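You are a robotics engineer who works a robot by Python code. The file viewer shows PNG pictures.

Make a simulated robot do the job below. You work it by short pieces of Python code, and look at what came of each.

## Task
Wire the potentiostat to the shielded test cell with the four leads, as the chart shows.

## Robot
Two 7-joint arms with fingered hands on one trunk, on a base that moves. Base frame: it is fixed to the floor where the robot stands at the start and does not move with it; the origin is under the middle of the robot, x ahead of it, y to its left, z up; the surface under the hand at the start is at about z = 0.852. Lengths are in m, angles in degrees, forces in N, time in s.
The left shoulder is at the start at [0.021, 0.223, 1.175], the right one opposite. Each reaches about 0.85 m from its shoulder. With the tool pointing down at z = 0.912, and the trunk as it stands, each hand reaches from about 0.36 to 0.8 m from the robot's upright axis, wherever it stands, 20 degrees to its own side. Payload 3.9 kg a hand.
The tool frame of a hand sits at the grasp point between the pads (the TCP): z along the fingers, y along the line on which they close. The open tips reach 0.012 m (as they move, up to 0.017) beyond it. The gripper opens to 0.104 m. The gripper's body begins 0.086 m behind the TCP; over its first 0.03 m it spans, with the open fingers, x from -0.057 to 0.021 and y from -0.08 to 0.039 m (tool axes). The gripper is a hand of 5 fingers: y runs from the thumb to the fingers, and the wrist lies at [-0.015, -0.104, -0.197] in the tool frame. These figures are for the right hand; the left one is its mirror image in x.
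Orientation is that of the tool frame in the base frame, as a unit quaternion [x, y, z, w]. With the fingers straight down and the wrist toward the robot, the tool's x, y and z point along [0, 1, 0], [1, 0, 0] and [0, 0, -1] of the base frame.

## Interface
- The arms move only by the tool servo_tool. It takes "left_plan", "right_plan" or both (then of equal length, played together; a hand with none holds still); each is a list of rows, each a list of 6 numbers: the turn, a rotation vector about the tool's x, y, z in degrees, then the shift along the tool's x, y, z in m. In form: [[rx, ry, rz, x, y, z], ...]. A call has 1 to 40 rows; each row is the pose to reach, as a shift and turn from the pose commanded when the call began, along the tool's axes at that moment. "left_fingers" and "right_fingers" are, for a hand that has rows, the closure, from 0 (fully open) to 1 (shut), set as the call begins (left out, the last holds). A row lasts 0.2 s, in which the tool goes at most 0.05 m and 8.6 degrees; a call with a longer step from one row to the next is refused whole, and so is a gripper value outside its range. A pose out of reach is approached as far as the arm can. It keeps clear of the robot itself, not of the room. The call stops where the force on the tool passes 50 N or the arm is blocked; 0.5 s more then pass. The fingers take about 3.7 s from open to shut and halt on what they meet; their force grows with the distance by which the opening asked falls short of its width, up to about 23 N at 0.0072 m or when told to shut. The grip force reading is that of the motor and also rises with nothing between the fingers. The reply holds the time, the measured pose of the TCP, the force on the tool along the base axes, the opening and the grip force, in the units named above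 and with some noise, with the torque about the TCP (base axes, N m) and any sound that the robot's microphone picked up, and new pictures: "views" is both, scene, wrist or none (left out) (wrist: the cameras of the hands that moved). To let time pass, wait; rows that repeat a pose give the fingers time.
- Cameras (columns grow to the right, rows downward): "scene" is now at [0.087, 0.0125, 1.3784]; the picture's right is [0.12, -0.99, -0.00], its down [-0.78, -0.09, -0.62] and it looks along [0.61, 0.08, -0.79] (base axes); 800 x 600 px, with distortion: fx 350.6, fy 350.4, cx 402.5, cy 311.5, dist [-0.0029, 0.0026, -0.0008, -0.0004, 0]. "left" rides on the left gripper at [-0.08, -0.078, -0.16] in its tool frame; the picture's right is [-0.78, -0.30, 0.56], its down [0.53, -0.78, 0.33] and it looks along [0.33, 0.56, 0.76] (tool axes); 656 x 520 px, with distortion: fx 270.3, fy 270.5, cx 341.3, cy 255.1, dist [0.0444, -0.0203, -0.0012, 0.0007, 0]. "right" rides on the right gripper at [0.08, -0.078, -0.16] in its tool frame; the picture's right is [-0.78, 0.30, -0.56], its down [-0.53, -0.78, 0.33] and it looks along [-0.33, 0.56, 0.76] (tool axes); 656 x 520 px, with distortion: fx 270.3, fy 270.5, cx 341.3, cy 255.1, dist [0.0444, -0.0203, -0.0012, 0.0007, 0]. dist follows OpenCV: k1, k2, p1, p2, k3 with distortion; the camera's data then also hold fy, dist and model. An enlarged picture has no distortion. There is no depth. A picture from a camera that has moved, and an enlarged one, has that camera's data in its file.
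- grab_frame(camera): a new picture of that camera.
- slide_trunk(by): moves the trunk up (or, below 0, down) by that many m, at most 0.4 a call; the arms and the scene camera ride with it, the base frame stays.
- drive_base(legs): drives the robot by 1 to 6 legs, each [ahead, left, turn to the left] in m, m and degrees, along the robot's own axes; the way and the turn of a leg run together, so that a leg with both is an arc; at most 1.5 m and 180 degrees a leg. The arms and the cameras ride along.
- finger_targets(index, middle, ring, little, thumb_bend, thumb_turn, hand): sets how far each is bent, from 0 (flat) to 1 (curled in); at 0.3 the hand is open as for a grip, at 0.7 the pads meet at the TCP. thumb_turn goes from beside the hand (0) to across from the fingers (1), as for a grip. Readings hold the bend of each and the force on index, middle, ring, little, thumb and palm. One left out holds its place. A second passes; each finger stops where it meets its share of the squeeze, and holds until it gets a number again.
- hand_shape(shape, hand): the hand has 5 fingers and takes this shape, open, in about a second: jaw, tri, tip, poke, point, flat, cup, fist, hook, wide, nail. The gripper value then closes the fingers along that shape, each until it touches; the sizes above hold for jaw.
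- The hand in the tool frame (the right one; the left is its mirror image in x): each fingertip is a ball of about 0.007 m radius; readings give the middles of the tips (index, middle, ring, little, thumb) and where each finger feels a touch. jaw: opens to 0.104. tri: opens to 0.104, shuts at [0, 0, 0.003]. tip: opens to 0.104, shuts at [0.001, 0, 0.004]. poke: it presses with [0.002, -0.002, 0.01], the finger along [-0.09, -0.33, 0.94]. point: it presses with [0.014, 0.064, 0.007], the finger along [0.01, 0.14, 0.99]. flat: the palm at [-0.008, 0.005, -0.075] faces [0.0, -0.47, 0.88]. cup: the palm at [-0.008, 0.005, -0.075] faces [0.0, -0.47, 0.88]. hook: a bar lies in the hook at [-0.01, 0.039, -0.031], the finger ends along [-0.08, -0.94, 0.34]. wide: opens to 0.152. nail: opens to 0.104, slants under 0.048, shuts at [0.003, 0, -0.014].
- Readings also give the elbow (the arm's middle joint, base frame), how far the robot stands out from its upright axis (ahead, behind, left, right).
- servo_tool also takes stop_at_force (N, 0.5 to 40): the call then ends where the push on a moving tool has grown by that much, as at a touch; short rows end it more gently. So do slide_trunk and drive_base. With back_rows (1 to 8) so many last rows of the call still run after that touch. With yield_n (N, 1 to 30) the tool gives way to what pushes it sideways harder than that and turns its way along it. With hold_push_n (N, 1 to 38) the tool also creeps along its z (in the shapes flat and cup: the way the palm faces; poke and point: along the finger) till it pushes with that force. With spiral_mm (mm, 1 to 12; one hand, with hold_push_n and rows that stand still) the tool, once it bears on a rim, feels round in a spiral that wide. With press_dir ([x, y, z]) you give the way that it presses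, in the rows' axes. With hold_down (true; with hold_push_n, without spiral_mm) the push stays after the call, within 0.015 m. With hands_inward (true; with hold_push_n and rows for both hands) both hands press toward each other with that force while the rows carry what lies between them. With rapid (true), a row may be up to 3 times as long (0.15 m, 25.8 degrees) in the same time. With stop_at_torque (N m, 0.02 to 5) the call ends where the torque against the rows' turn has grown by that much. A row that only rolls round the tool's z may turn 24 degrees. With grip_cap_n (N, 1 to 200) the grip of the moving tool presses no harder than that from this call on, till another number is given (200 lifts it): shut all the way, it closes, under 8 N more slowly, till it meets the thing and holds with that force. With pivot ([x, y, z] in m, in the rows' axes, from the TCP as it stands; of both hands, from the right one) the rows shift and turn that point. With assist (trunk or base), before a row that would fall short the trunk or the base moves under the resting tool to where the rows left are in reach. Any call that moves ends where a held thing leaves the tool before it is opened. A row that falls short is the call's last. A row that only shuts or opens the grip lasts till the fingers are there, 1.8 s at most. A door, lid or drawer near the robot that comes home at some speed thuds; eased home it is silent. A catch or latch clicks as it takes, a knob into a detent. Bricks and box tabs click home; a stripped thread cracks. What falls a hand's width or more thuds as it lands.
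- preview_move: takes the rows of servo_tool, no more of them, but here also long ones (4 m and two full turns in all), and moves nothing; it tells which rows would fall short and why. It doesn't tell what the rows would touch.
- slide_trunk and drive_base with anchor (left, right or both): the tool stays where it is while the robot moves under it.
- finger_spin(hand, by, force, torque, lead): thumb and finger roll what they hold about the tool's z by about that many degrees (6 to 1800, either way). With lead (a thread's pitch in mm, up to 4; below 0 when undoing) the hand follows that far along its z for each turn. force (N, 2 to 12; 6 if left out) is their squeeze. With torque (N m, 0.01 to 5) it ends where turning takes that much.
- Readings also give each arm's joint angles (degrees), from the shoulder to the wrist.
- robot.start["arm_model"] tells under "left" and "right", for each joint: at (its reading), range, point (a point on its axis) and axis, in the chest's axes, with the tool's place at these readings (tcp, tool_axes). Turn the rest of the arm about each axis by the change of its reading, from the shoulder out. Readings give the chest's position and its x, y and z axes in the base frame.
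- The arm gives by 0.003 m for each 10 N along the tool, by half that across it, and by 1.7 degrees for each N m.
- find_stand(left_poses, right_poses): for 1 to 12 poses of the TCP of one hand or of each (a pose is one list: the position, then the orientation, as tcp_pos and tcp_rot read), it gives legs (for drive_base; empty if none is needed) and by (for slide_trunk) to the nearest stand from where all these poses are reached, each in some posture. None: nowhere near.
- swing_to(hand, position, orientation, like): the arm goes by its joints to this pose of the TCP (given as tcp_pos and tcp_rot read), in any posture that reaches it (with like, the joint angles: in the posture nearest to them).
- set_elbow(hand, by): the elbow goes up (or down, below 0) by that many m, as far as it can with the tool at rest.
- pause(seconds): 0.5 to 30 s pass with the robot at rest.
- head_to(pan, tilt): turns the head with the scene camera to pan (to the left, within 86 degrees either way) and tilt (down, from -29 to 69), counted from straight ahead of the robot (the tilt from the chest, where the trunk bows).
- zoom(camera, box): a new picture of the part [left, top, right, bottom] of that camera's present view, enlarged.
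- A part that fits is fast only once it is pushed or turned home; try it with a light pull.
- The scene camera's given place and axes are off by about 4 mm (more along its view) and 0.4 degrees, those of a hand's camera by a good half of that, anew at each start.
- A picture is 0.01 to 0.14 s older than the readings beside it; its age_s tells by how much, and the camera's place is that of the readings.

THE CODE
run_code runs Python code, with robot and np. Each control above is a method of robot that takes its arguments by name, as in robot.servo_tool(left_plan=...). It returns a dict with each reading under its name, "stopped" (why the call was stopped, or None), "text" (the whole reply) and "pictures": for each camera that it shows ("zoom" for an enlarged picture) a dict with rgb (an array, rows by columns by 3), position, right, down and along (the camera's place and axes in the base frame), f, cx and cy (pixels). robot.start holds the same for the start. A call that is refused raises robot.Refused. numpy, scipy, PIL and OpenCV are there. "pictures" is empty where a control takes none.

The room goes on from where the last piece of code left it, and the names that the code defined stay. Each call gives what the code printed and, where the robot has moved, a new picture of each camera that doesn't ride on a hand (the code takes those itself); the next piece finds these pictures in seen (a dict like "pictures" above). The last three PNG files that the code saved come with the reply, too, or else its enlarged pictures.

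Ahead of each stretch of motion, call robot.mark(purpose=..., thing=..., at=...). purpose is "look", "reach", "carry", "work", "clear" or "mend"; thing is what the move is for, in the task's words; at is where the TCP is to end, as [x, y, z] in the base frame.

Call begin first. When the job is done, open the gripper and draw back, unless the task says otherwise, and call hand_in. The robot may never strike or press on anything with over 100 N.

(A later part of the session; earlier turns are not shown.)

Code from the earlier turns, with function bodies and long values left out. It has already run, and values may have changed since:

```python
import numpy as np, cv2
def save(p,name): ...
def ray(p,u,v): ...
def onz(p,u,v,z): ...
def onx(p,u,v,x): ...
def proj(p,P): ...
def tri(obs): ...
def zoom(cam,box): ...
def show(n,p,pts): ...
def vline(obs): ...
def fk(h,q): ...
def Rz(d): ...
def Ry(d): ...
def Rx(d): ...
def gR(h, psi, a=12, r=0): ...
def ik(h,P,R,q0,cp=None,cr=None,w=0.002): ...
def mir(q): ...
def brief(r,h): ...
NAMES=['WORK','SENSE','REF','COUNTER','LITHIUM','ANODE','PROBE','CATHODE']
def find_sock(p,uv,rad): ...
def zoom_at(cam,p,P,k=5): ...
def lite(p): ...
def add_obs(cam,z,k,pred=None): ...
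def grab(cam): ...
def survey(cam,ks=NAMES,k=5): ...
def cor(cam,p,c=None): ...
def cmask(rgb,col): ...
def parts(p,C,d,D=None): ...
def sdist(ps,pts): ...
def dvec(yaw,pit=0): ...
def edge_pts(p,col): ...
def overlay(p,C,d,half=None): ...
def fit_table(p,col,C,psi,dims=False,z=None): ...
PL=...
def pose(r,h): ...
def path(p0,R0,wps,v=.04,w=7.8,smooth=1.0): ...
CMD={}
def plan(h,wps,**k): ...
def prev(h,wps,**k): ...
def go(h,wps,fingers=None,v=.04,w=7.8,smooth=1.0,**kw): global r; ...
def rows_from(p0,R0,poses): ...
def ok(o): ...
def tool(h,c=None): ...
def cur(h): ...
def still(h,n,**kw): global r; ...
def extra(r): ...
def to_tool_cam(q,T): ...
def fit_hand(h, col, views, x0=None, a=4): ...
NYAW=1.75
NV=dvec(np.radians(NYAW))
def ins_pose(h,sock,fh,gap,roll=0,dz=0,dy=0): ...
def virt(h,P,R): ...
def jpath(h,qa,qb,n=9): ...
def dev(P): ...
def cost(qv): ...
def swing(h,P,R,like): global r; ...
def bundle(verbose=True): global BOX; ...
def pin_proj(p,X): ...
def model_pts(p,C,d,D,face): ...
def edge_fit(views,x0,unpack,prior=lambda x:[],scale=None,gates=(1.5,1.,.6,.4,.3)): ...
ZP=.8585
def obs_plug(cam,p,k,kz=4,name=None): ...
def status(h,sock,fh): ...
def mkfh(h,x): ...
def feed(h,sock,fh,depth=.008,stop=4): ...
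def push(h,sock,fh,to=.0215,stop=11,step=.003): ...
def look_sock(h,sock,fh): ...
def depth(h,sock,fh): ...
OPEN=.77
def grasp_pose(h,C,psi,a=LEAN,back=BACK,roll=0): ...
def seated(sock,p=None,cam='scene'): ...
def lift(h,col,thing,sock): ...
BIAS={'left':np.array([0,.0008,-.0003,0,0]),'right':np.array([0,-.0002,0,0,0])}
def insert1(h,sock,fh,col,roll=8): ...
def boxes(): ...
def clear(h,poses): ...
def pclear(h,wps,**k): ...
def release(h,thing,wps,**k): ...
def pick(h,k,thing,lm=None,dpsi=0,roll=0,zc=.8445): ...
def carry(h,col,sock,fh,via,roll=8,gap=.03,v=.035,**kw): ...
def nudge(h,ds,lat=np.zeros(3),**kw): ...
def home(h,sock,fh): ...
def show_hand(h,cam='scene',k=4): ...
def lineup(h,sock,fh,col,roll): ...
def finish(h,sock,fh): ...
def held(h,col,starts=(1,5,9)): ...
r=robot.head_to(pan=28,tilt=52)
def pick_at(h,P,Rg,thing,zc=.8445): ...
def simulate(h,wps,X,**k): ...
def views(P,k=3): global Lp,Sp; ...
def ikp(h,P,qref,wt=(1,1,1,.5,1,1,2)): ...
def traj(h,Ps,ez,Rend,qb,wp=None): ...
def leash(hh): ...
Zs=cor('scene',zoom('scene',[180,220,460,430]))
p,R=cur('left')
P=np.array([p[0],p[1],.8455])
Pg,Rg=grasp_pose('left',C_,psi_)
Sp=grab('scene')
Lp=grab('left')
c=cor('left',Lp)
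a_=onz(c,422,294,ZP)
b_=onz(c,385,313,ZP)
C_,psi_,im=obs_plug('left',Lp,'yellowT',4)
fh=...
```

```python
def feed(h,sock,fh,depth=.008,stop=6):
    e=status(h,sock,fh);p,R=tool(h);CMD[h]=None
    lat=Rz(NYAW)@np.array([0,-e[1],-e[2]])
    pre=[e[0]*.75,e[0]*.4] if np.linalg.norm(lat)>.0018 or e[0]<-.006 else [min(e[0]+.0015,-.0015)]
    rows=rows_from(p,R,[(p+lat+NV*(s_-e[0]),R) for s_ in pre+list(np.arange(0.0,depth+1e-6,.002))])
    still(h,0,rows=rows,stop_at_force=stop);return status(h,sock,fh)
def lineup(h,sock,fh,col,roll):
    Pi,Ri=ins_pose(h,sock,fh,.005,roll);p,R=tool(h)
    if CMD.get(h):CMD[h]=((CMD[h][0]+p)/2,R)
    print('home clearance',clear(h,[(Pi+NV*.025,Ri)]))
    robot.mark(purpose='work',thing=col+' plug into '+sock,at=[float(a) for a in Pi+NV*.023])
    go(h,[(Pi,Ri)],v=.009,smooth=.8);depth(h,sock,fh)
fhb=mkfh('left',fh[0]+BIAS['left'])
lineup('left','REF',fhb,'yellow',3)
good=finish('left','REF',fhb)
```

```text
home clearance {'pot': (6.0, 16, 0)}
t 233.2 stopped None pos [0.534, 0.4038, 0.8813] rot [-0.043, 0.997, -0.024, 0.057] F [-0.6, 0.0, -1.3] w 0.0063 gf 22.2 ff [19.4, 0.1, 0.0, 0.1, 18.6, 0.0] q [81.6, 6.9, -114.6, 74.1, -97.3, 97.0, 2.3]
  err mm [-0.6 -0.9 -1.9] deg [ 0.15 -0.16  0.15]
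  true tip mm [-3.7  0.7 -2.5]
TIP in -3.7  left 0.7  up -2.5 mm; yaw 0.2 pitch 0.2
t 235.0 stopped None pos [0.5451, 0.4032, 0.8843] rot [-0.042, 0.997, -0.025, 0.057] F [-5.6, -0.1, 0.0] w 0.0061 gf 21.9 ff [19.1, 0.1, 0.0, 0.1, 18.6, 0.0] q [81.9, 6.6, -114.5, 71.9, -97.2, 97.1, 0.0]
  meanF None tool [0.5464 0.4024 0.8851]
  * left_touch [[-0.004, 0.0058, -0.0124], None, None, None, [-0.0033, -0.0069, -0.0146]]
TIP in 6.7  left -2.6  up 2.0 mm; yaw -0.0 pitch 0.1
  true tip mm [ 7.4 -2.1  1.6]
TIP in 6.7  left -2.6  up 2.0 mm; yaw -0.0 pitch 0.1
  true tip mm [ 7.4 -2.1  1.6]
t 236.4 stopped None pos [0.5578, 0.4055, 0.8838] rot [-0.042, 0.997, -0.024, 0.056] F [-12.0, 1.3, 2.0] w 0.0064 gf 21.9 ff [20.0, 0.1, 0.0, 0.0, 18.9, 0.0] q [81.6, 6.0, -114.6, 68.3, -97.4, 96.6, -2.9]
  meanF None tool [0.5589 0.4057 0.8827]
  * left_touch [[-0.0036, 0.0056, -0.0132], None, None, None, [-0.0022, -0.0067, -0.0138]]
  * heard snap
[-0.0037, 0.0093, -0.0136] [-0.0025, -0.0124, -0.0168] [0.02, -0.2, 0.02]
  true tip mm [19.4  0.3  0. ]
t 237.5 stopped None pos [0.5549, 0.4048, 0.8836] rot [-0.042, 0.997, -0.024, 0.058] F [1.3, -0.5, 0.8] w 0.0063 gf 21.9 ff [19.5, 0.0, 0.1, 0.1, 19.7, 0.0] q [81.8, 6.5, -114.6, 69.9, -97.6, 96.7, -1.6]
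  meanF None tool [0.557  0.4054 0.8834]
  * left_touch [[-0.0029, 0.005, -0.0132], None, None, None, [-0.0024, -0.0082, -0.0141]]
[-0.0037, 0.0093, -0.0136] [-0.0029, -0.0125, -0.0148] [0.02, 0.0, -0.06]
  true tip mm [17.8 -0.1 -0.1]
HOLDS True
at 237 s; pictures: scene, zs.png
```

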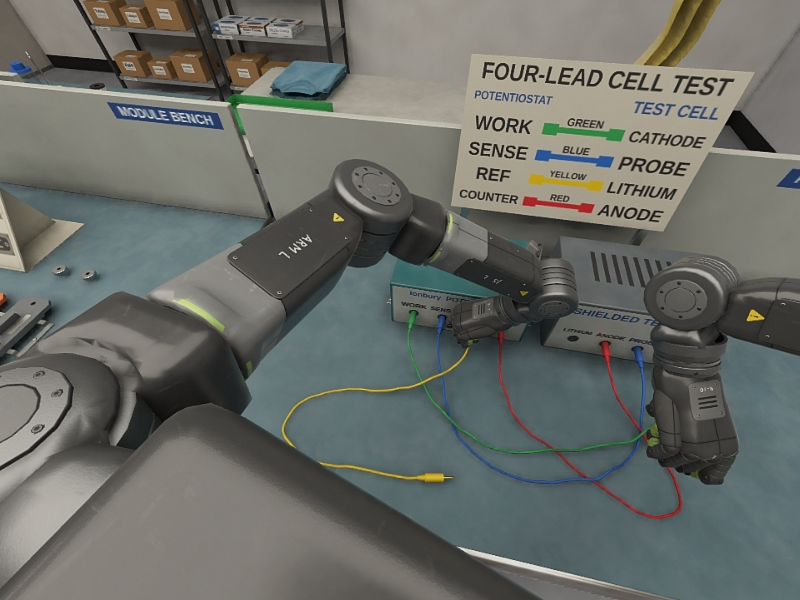

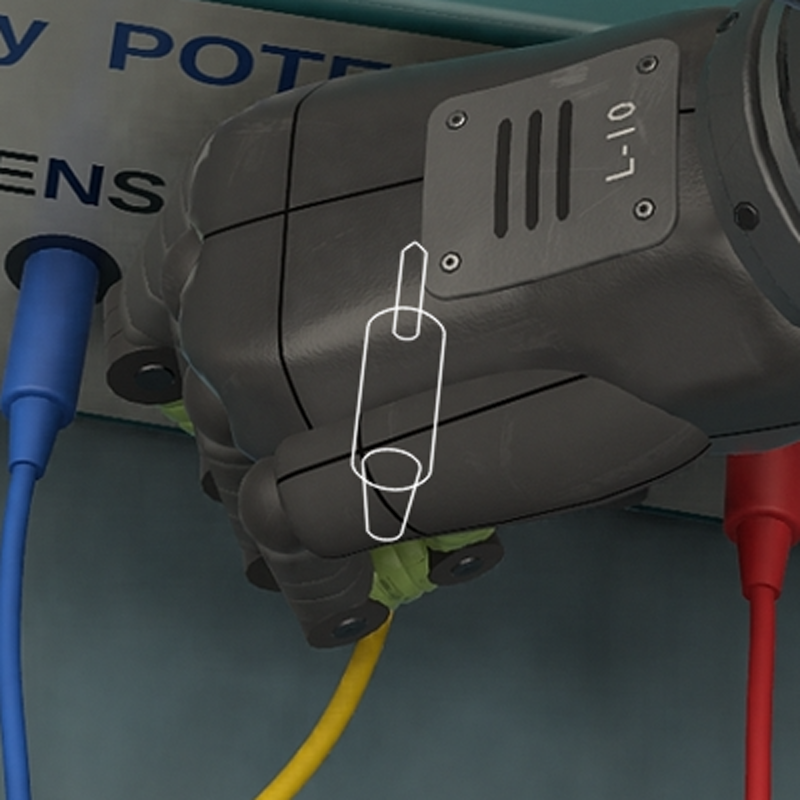

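```python
def withdraw(h,thing,wps):
    CMD[h]=None;p,R=tool(h);up=[(p-R[:,2]*.04-NV*.006,R)]
    assert ok(prev(h,up+wps,v=.028)) and pclear(h,up+wps,v=.028)>1
    robot.mark(purpose='clear',thing=thing,at=[float(a) for a in wps[-1][0]])
    still(h,1,fingers=OPEN);assert r[h+'_grip_width']>.019
    CMD[h]=None;go(h,up,v=.018,smooth=.5);go(h,wps,v=.028,fingers=0)
withdraw('left','yellow plug in REF',[((.51,.47,1.0),gR('left',-5,5,3)),((.46,.74,1.08),gR('left',-25,3,0))])
Sp=grab('scene');c=cor('scene',Sp);a_=onz(c,453,477.5,ZP);b_=onz(c,434,477.5,ZP);PL['yellow1']=(b_,np.degrees(np.arctan2(*(a_-b_)[[1,0]])));print(PL['yellow1'])
C_,psi_,im=obs_plug('scene',Sp,'yellow1',6);assert np.linalg.norm(C_-b_)<.008;PL['yellow1']=(C_,psi_)
save(seated('REF'),'zs.png')
BACK=.007
Pg,Rg=grasp_pose('right',C_,psi_);wps=[(Pg+[0,-.03,.10],Rg),(Pg+[0,0,.06],Rg)];CMD['right']=None
assert ok(prev('right',wps))
robot.mark(purpose='reach',thing='yellow lead, last plug',at=[float(a) for a in Pg])
go('right',wps,v=[.04,.025])
Rp=grab('right');save(Rp,'r.png');save(obs_plug('right',Rp,'yellow1',4)[2],'pk.png')
```

```text
18 rows: every row is in reach
left fingertips at the last pose, as now bent (base frame): [[0.463, 0.747, 1.093], [0.444, 0.744, 1.137], [0.429, 0.749, 1.142], [0.417, 0.752, 1.146], [0.453, 0.728, 1.094]]
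clearance {'pot': (10.7, 16, 0)}
t 239.0 stopped None pos [0.5551, 0.4043, 0.8817] rot [-0.042, 0.997, -0.024, 0.058] F [0.8, -0.2, -0.2] w 0.0244 gf 0.0 ff [0.0, 0.1, 0.0, 0.0, 0.0, 0.0] q [81.7, 6.4, -114.6, 69.8, -97.6, 96.6, -1.6]
  meanF [0.19, -0.5, 0.49] tool [0.5559 0.4055 0.8816]
t 240.2 stopped None pos [0.5444, 0.4083, 0.9247] rot [-0.043, 0.997, -0.025, 0.057] F [-0.1, 0.1, -0.3] w 0.0244 gf 0.1 ff [0.0, 0.1, 0.0, 0.0, 0.0, 0.1] q [86.1, 9.1, -112.5, 77.3, -95.0, 100.4, 1.3]
  err mm [-1.9  1.3  1.6] deg [-0.05  0.11  0.14]
t 244.6 stopped None pos [0.4568, 0.7402, 1.0791] rot [0.215, 0.976, -0.008, 0.026] F [-0.2, 0.1, 0.5] w 0.1016 gf 0.2 ff [0.1, 0.0, 0.0, 0.0, 0.1, 0.1] q [123.6, 83.3, -124.4, 140.9, -116.8, 110.7, -47.0]
  err mm [-3.2  0.2 -0.9] deg [-0.28  0.01  0.15]
(array([0.2783, 0.4276, 0.8585]), np.float64(-76.59852542918436))
scene yellow1 [0.2794 0.4256 0.8585] -76.5 0.23
11 rows: every row is in reach
right fingertips at the last pose, as now bent (base frame): [[0.259, 0.43, 0.918], [0.278, 0.448, 0.951], [0.277, 0.466, 0.957], [0.275, 0.478, 0.962], [0.297, 0.44, 0.919]]
t 248.0 stopped None pos [0.2782, 0.436, 0.9038] rot [0.785, -0.618, 0.035, 0.025] F [-0.3, 0.4, 0.2] w 0.0241 gf 0.1 ff [0.1, 0.0, 0.0, 0.1, 0.0, 0.0] q [68.5, -8.1, -101.8, 88.7, -77.7, 97.3, 73.5]
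  err mm [ 1.8  2.1 -1. ] deg [ 0.13 -0.21  0.13]
right yellow1 [0.2805 0.4255 0.8585] -76.7 0.41
at 248 s; pictures: scene, zs.png, r.png, pk.png
```

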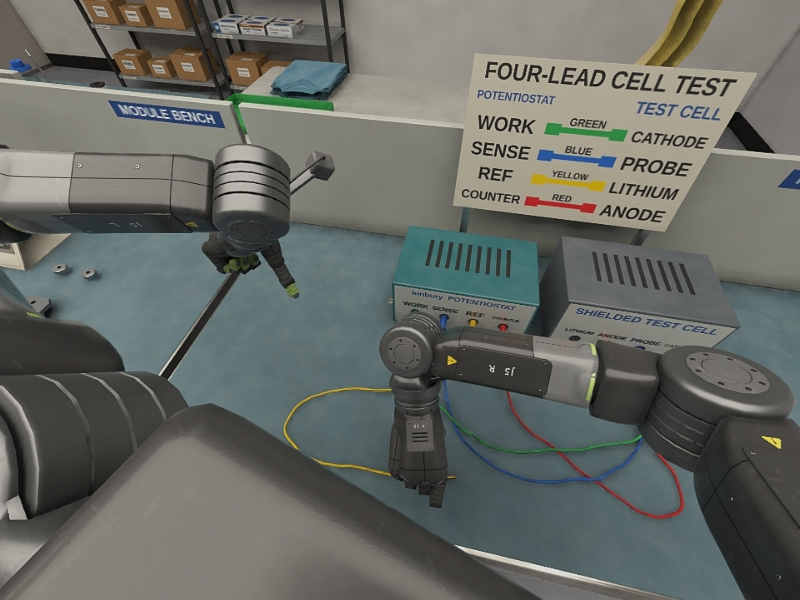

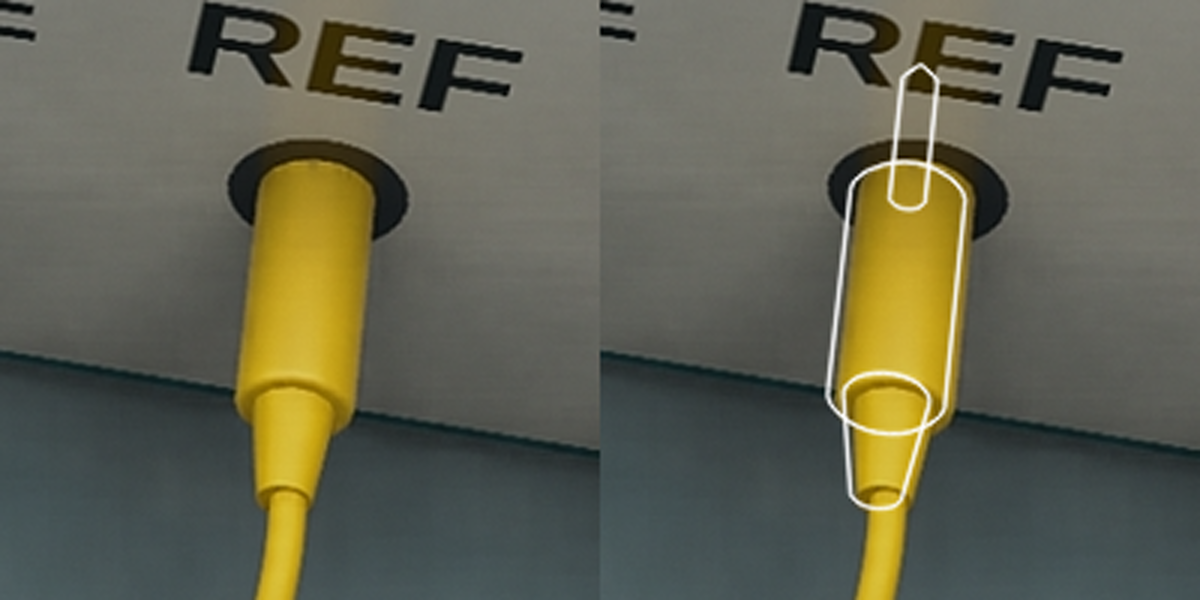

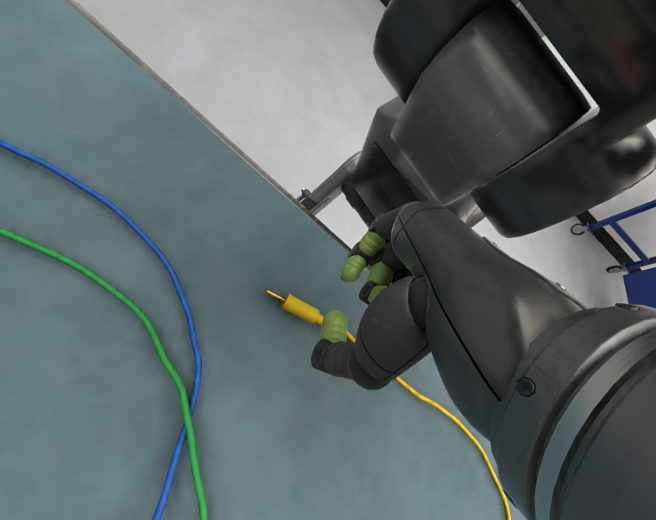

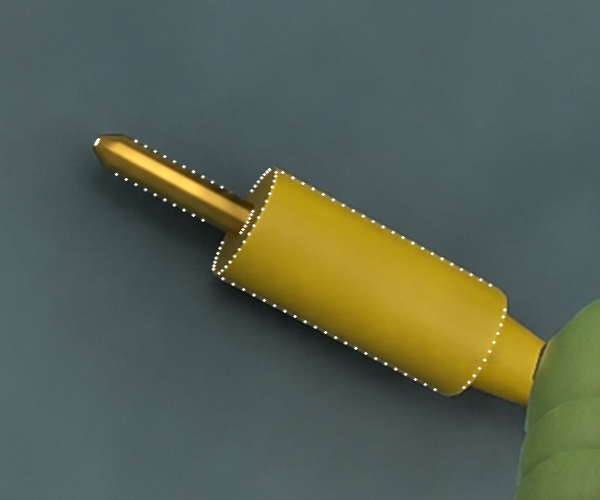

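```python
BACK=.006
pick('right','yellow1','yellow lead, last plug',zc=.8448)
if .007<r['right_grip_width']<.013:
    fh=lift('right','yellow','yellow lead, plug to LITHIUM','LITHIUM')
    if .007<fh[1][0]<.0145 and r['right_grip_width']>.005 and 1<np.degrees(fh[0][4])<9:
        fh=carry('right','yellow','LITHIUM',fh,[((.34,.30,.95),gR('right',-52,5,2)),((.46,.21,.94),gR('right',-15,5,3))],roll=3)
```

```text
right yellow1 [0.2805 0.4255 0.8585] -76.7 0.42
t 249.4 stopped None pos [0.2765, 0.4341, 0.848] rot [0.783, -0.621, 0.034, 0.028] F [1.3, 0.0, 0.6] w 0.0241 gf 0.0 ff [0.0, 0.0, 0.1, 0.0, 0.0, 0.0] q [55.8, -7.2, -97.9, 82.2, -91.1, 102.2, 69.2]
  err mm [-1.2  1.2  0.7] deg [-0.07  0.08 -0.11]
t 250.4 stopped None pos [0.2759, 0.4331, 0.8444] rot [0.783, -0.621, 0.034, 0.027] F [1.6, 1.0, 4.9] w 0.024 gf 0.1 ff [1.5, 0.0, 0.0, 0.1, 2.4, 0.0] q [55.7, -7.1, -98.2, 82.0, -91.3, 101.9, 68.9]
  meanF [0.14, 0.88, 4.83] tool [0.2776 0.4324 0.8453]
  * right_touch [[0.0043, 0.0164, -0.0072], None, None, None, [-0.0018, -0.0218, -0.0073]]
t 252.1 stopped None pos [0.2758, 0.4327, 0.8443] rot [0.783, -0.621, 0.034, 0.028] F [0.4, -0.1, 3.4] w 0.0087 gf 5.3 ff [6.6, 0.0, 0.0, 0.0, 5.3, 0.0] q [55.7, -7.1, -98.2, 81.9, -91.3, 101.9, 68.8]
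  meanF [-0.3, 0.26, 2.82] tool [0.2776 0.432  0.8452]
  * right_touch [[0.0044, 0.0075, -0.0119], None, None, None, [0.0017, -0.0086, -0.014]]
[[0.0035, 0.0096, -0.0135], [-0.0075, -0.0042, -0.055], [-0.0249, -0.0075, -0.0619], [-0.0365, -0.0079, -0.067], [0.0033, -0.0127, -0.0151]]
t 253.4 stopped None pos [0.2769, 0.4336, 0.8745] rot [0.783, -0.621, 0.034, 0.027] F [-0.5, -0.5, 0.8] w 0.0068 gf 22.5 ff [19.6, 0.0, 0.0, 0.0, 19.1, 0.1] q [57.9, -6.6, -96.0, 85.8, -88.7, 103.9, 72.0]
  err mm [-0.7  1.6 -0.7] deg [ 0.14 -0.15  0.  ]
in hand: C [  8.   -1.2 -11.8] yaw 3.2 pitch 21.2 tip [38.7  0.5  0.2] res 0.11 [930]
   start 1 [-4.5  5.8] 0.21
   start 5 [-4.5  5.8] 0.22
   start 9 [-3.4  8.1] 0.46
HELD C [  8.2  -2.4 -14.1] yaw -4.5 pitch 5.8 tip [ 40.9  -5.  -10.8] res px 0.21 mid [  3.1   -1.45 -15.1 ]
14 rows: every row is in reach
right fingertips at the last pose, as now bent (base frame): [[0.517, 0.193, 0.894], [0.501, 0.202, 0.937], [0.483, 0.206, 0.943], [0.471, 0.206, 0.947], [0.516, 0.214, 0.897]]
clearance {'cell': (26.4, 10, 13)}
t 256.7 stopped None pos [0.5172, 0.2026, 0.8798] rot [0.998, -0.027, 0.046, -0.026] F [0.0, 0.3, -0.4] w 0.0063 gf 22.5 ff [19.5, 0.0, 0.1, 0.1, 18.9, 0.1] q [84.1, 10.0, -117.6, 80.4, -111.3, 89.3, -22.4]
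  err mm [ 1.6  0.1 -2.2] deg [-0.08  0.37 -0.16]
[0.0043, 0.0089, -0.0146] [0.0019, -0.0118, -0.0156] [[0.0027, 0.0053, -0.0149], None, None, None, [0.0025, -0.0082, -0.0146]] None
in hand: C [  8.1  -1.5 -12.1] yaw 2.5 pitch 20.2 tip [39.1 -0.1 -0.8] res 0.13 [963]
   start 1 [-4.7  5.7] 0.18
   start 5 [-4.7  5.7] 0.19
   start 9 [-4.7  5.7] 0.19
HELD C [  8.1  -2.3 -13.9] yaw -4.7 pitch 5.7 tip [ 40.8  -5.  -10.6] res px 0.18 mid [  3.1   -1.45 -15.1 ]
TIP in -28.3  left -1.1  up -2.6 mm; yaw 0.0 pitch -0.2
at 257 s; pictures: scene, zr.png, o.png, zs.png
```

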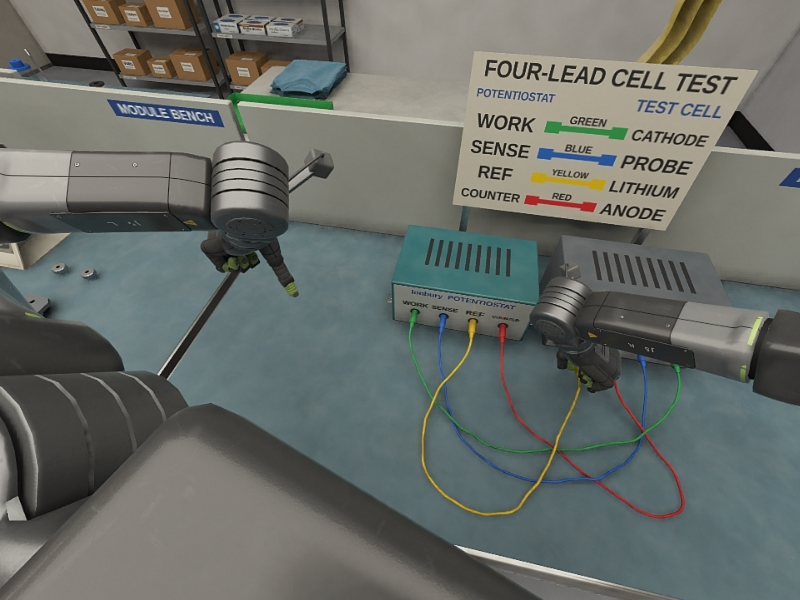

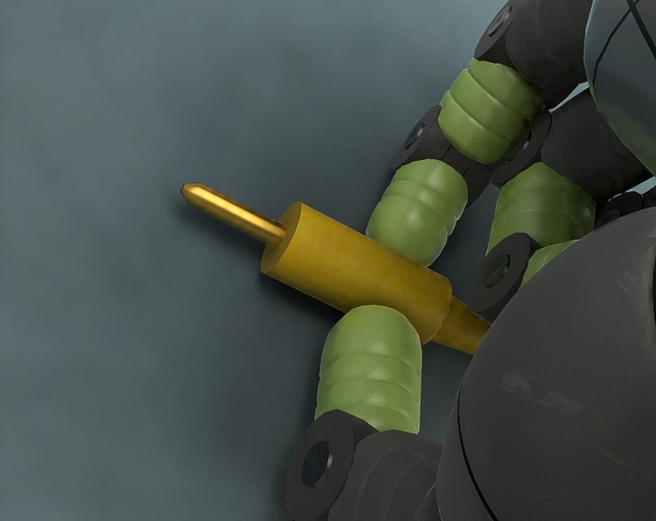

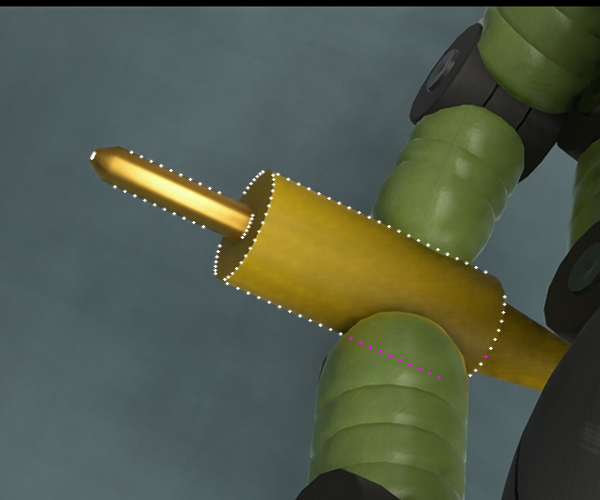

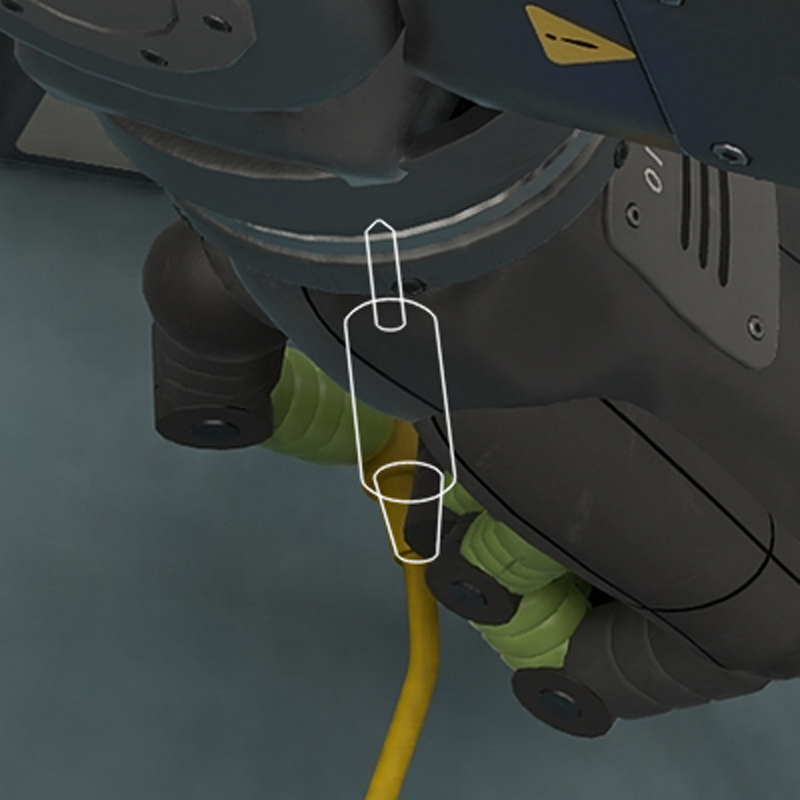

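```python
fhb=mkfh('right',fh[0]+BIAS['right'])
lineup('right','LITHIUM',fhb,'yellow',3)
good=finish('right','LITHIUM',fhb)
```

```text
home clearance {'pot': (38.7, 11, 0), 'cell': (4.0, 13, 0)}
t 258.0 stopped None pos [0.5393, 0.2025, 0.8819] rot [0.998, -0.027, 0.05, -0.031] F [0.4, 0.8, 0.4] w 0.0059 gf 21.6 ff [19.6, 0.0, 0.1, 0.0, 18.9, 0.1] q [83.8, 8.2, -116.8, 74.7, -110.8, 88.0, -26.0]
  err mm [-1.3 -0.8 -0.5] deg [ 0.47 -0.17  0.  ]
  true tip mm [-4.3  0.3 -0.2]
TIP in -4.2  left 0.4  up -0.1 mm; yaw -0.0 pitch 0.3
t 259.6 stopped None pos [0.5511, 0.2053, 0.8822] rot [0.998, -0.028, 0.051, -0.031] F [-1.2, 0.0, 0.5] w 0.0059 gf 21.9 ff [20.0, 0.1, 0.0, 0.0, 18.7, 0.0] q [83.4, 6.8, -116.5, 71.1, -110.5, 87.5, -28.0]
  meanF None tool [0.5511 0.2039 0.8813]
  * right_touch [[0.0047, 0.0046, -0.0136], None, None, None, [0.0024, -0.0072, -0.0139]]
TIP in 5.4  left 0.0  up -0.9 mm; yaw -0.1 pitch 0.4
  true tip mm [ 6.1  0.1 -1.3]
TIP in 5.4  left 0.0  up -0.9 mm; yaw -0.1 pitch 0.4
  true tip mm [ 6.1  0.1 -1.3]
t 261.5 stopped None pos [0.565, 0.2053, 0.8826] rot [0.998, -0.028, 0.051, -0.03] F [-14.5, -1.8, -0.6] w 0.0063 gf 21.9 ff [19.9, 0.0, 0.1, 0.1, 18.6, 0.0] q [82.7, 4.6, -116.2, 65.4, -110.0, 86.9, -31.5]
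  meanF None tool [0.5654 0.2042 0.8833]
  * right_touch [[0.0036, 0.0051, -0.0135], None, None, None, [0.002, -0.0073, -0.0143]]
  * heard snap
[0.0043, 0.0089, -0.0146] [0.0019, -0.012, -0.0164] [-0.02, -0.19, -0.05]
  true tip mm [19.6  0.   1.5]
t 262.3 stopped None pos [0.5631, 0.2049, 0.8836] rot [0.998, -0.026, 0.052, -0.031] F [-0.6, 0.5, 1.0] w 0.006 gf 21.7 ff [20.3, 0.1, 0.0, 0.1, 19.9, 0.0] q [83.1, 5.5, -116.3, 67.7, -110.3, 87.0, -30.2]
  meanF None tool [0.564  0.2044 0.8829]
  * right_touch [[0.0034, 0.0051, -0.0145], None, None, None, [0.004, -0.0084, -0.014]]
[0.0043, 0.0089, -0.0146] [0.0029, -0.0126, -0.0144] [0.03, 0.01, 0.0]
  true tip mm [18.9  0.6  0.3]
HOLDS False
at 262 s; pictures: scene, zs.png
```

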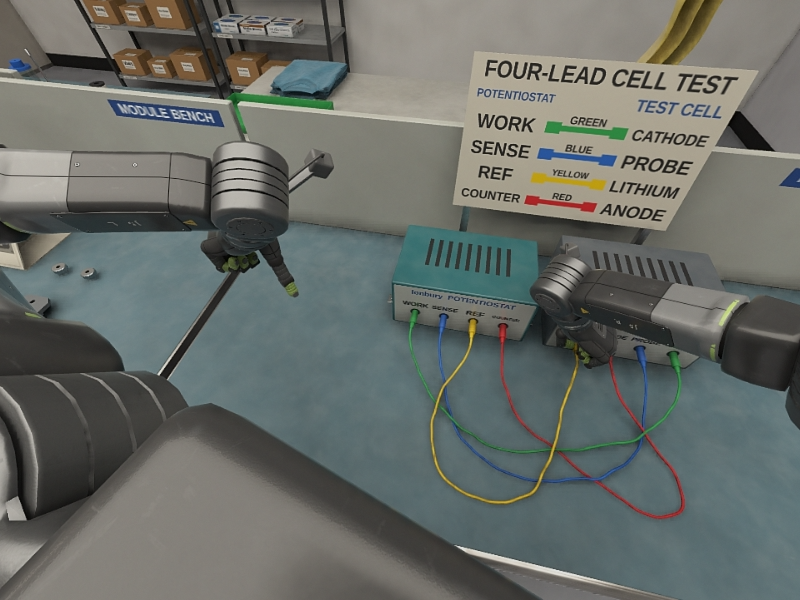

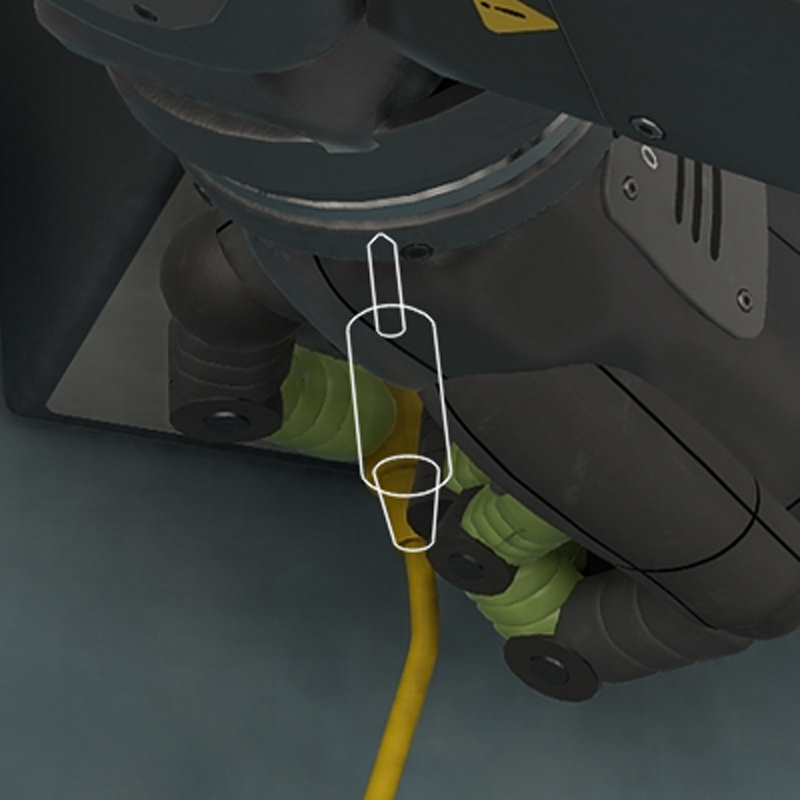

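```python
nudge('right',[-.001,-.0014]);dp=depth('right','LITHIUM',fhb)
if dp>.016 and r['right_wrist_force'][0]>1 and not r.get('heard'):
    withdraw('right','yellow plug in LITHIUM',[((.49,.14,1.0),gR('right',-10,5,3)),((.36,-.16,1.04),gR('right',-35,3,0))])
    Sp=grab('scene')
    ims=[cv2.resize(seated(k,Sp)[:,:600],(330,330),interpolation=cv2.INTER_AREA) for k in NAMES]
    save(np.vstack([np.hstack(ims[:4]),np.hstack(ims[4:])]),'all.png')
    save(zoom('scene',[375,270,735,540]),'wired.png')
    print(r['left_grip_width'],r['right_grip_width'])
```

```text
t 262.8 stopped None pos [0.5626, 0.2047, 0.8835] rot [0.998, -0.027, 0.051, -0.031] F [2.7, 0.6, 1.8] w 0.006 gf 22.2 ff [20.3, 0.1, 0.1, 0.0, 21.1, 0.0] q [83.2, 5.7, -116.3, 67.9, -110.3, 87.0, -30.2]
  meanF None tool [0.5636 0.2042 0.8827]
  * right_touch [[0.0043, 0.0047, -0.0128], None, None, None, [0.0037, -0.0076, -0.0145]]
[0.0043, 0.0089, -0.0146] [0.0039, -0.0119, -0.0145] [-0.03, 0.02, 0.05]
  true tip mm [18.9  0.1  0.1]
20 rows: every row is in reach
right fingertips at the last pose, as now bent (base frame): [[0.353, -0.168, 1.056], [0.348, -0.151, 1.1], [0.335, -0.138, 1.105], [0.325, -0.131, 1.11], [0.365, -0.151, 1.057]]
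clearance {'cell': (8.3, 13, 0)}
t 264.3 stopped None pos [0.56, 0.2037, 0.8821] rot [0.998, -0.027, 0.051, -0.031] F [0.9, 0.5, 0.3] w 0.0243 gf 0.0 ff [0.0, 0.0, 0.1, 0.1, 0.0, 0.1] q [83.1, 5.7, -116.3, 68.0, -110.3, 87.0, -30.0]
  meanF [1.26, 0.45, 0.96] tool [0.5612 0.2038 0.8826]
t 265.8 stopped None pos [0.5525, 0.2025, 0.9201] rot [0.998, -0.023, 0.05, -0.031] F [-0.2, -0.4, -0.1] w 0.0241 gf 0.0 ff [0.0, 0.0, 0.0, 0.0, 0.0, 0.0] q [87.6, 8.7, -114.9, 75.2, -108.7, 90.3, -29.0]
  err mm [-0.9  0.9 -2.3] deg [-0.1   0.17  0.38]
t 270.3 stopped None pos [0.3607, -0.1592, 1.0423] rot [0.953, -0.301, 0.026, 0.007] F [0.3, -0.3, 0.1] w 0.1002 gf 0.0 ff [0.0, 0.0, 0.1, 0.0, 0.0, 0.0] q [106.8, 62.7, -119.2, 93.9, -109.1, 102.0, -39.7]
  err mm [0.7 0.8 2.3] deg [ 0.06 -0.14 -0.05]
0.1016 0.1002
at 270 s; pictures: scene, all.png, wired.png
```

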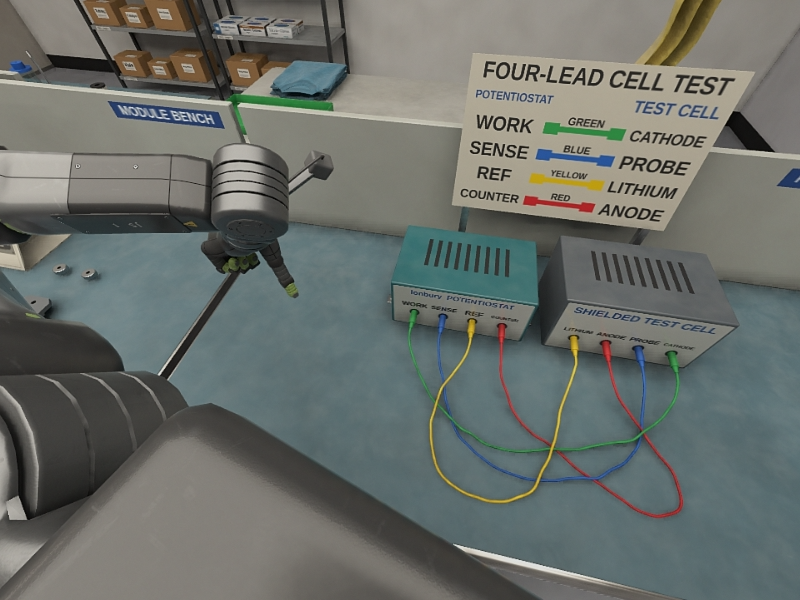

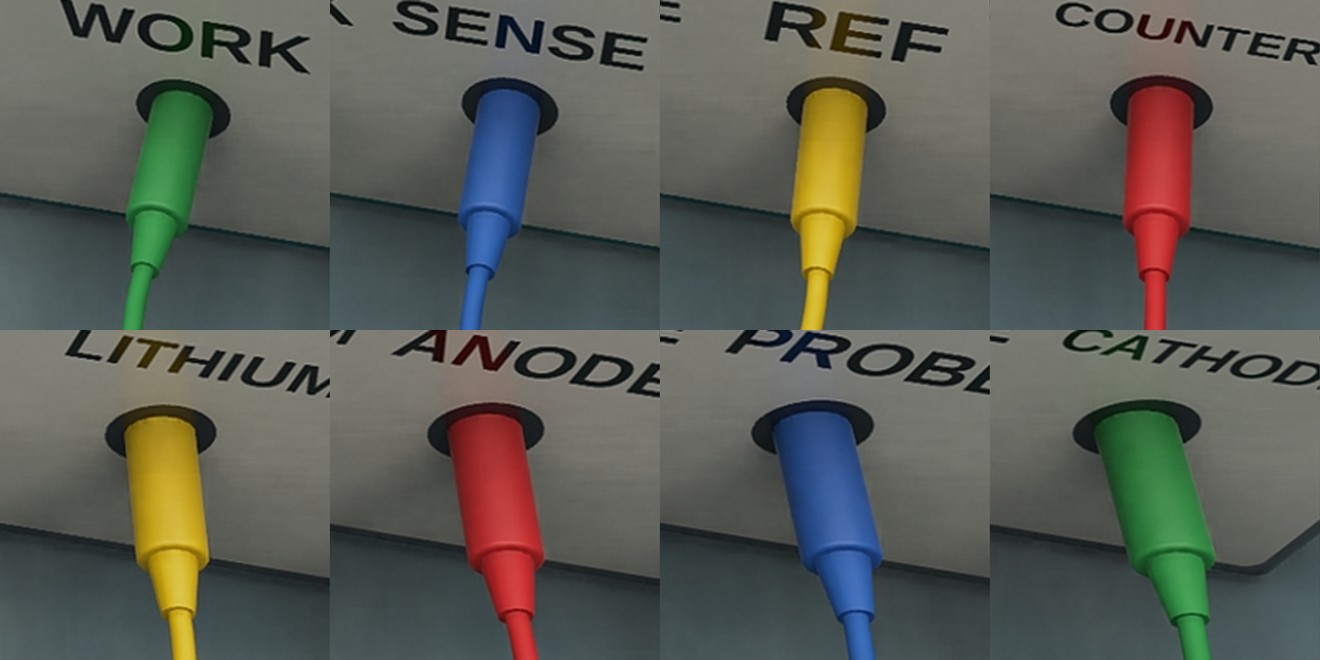

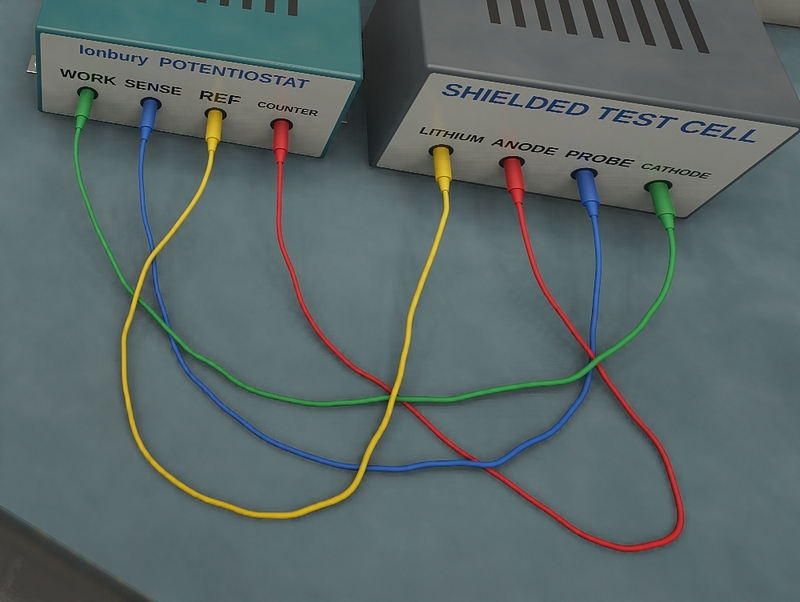

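Request:
hand_in()

```text
Handed in.
```

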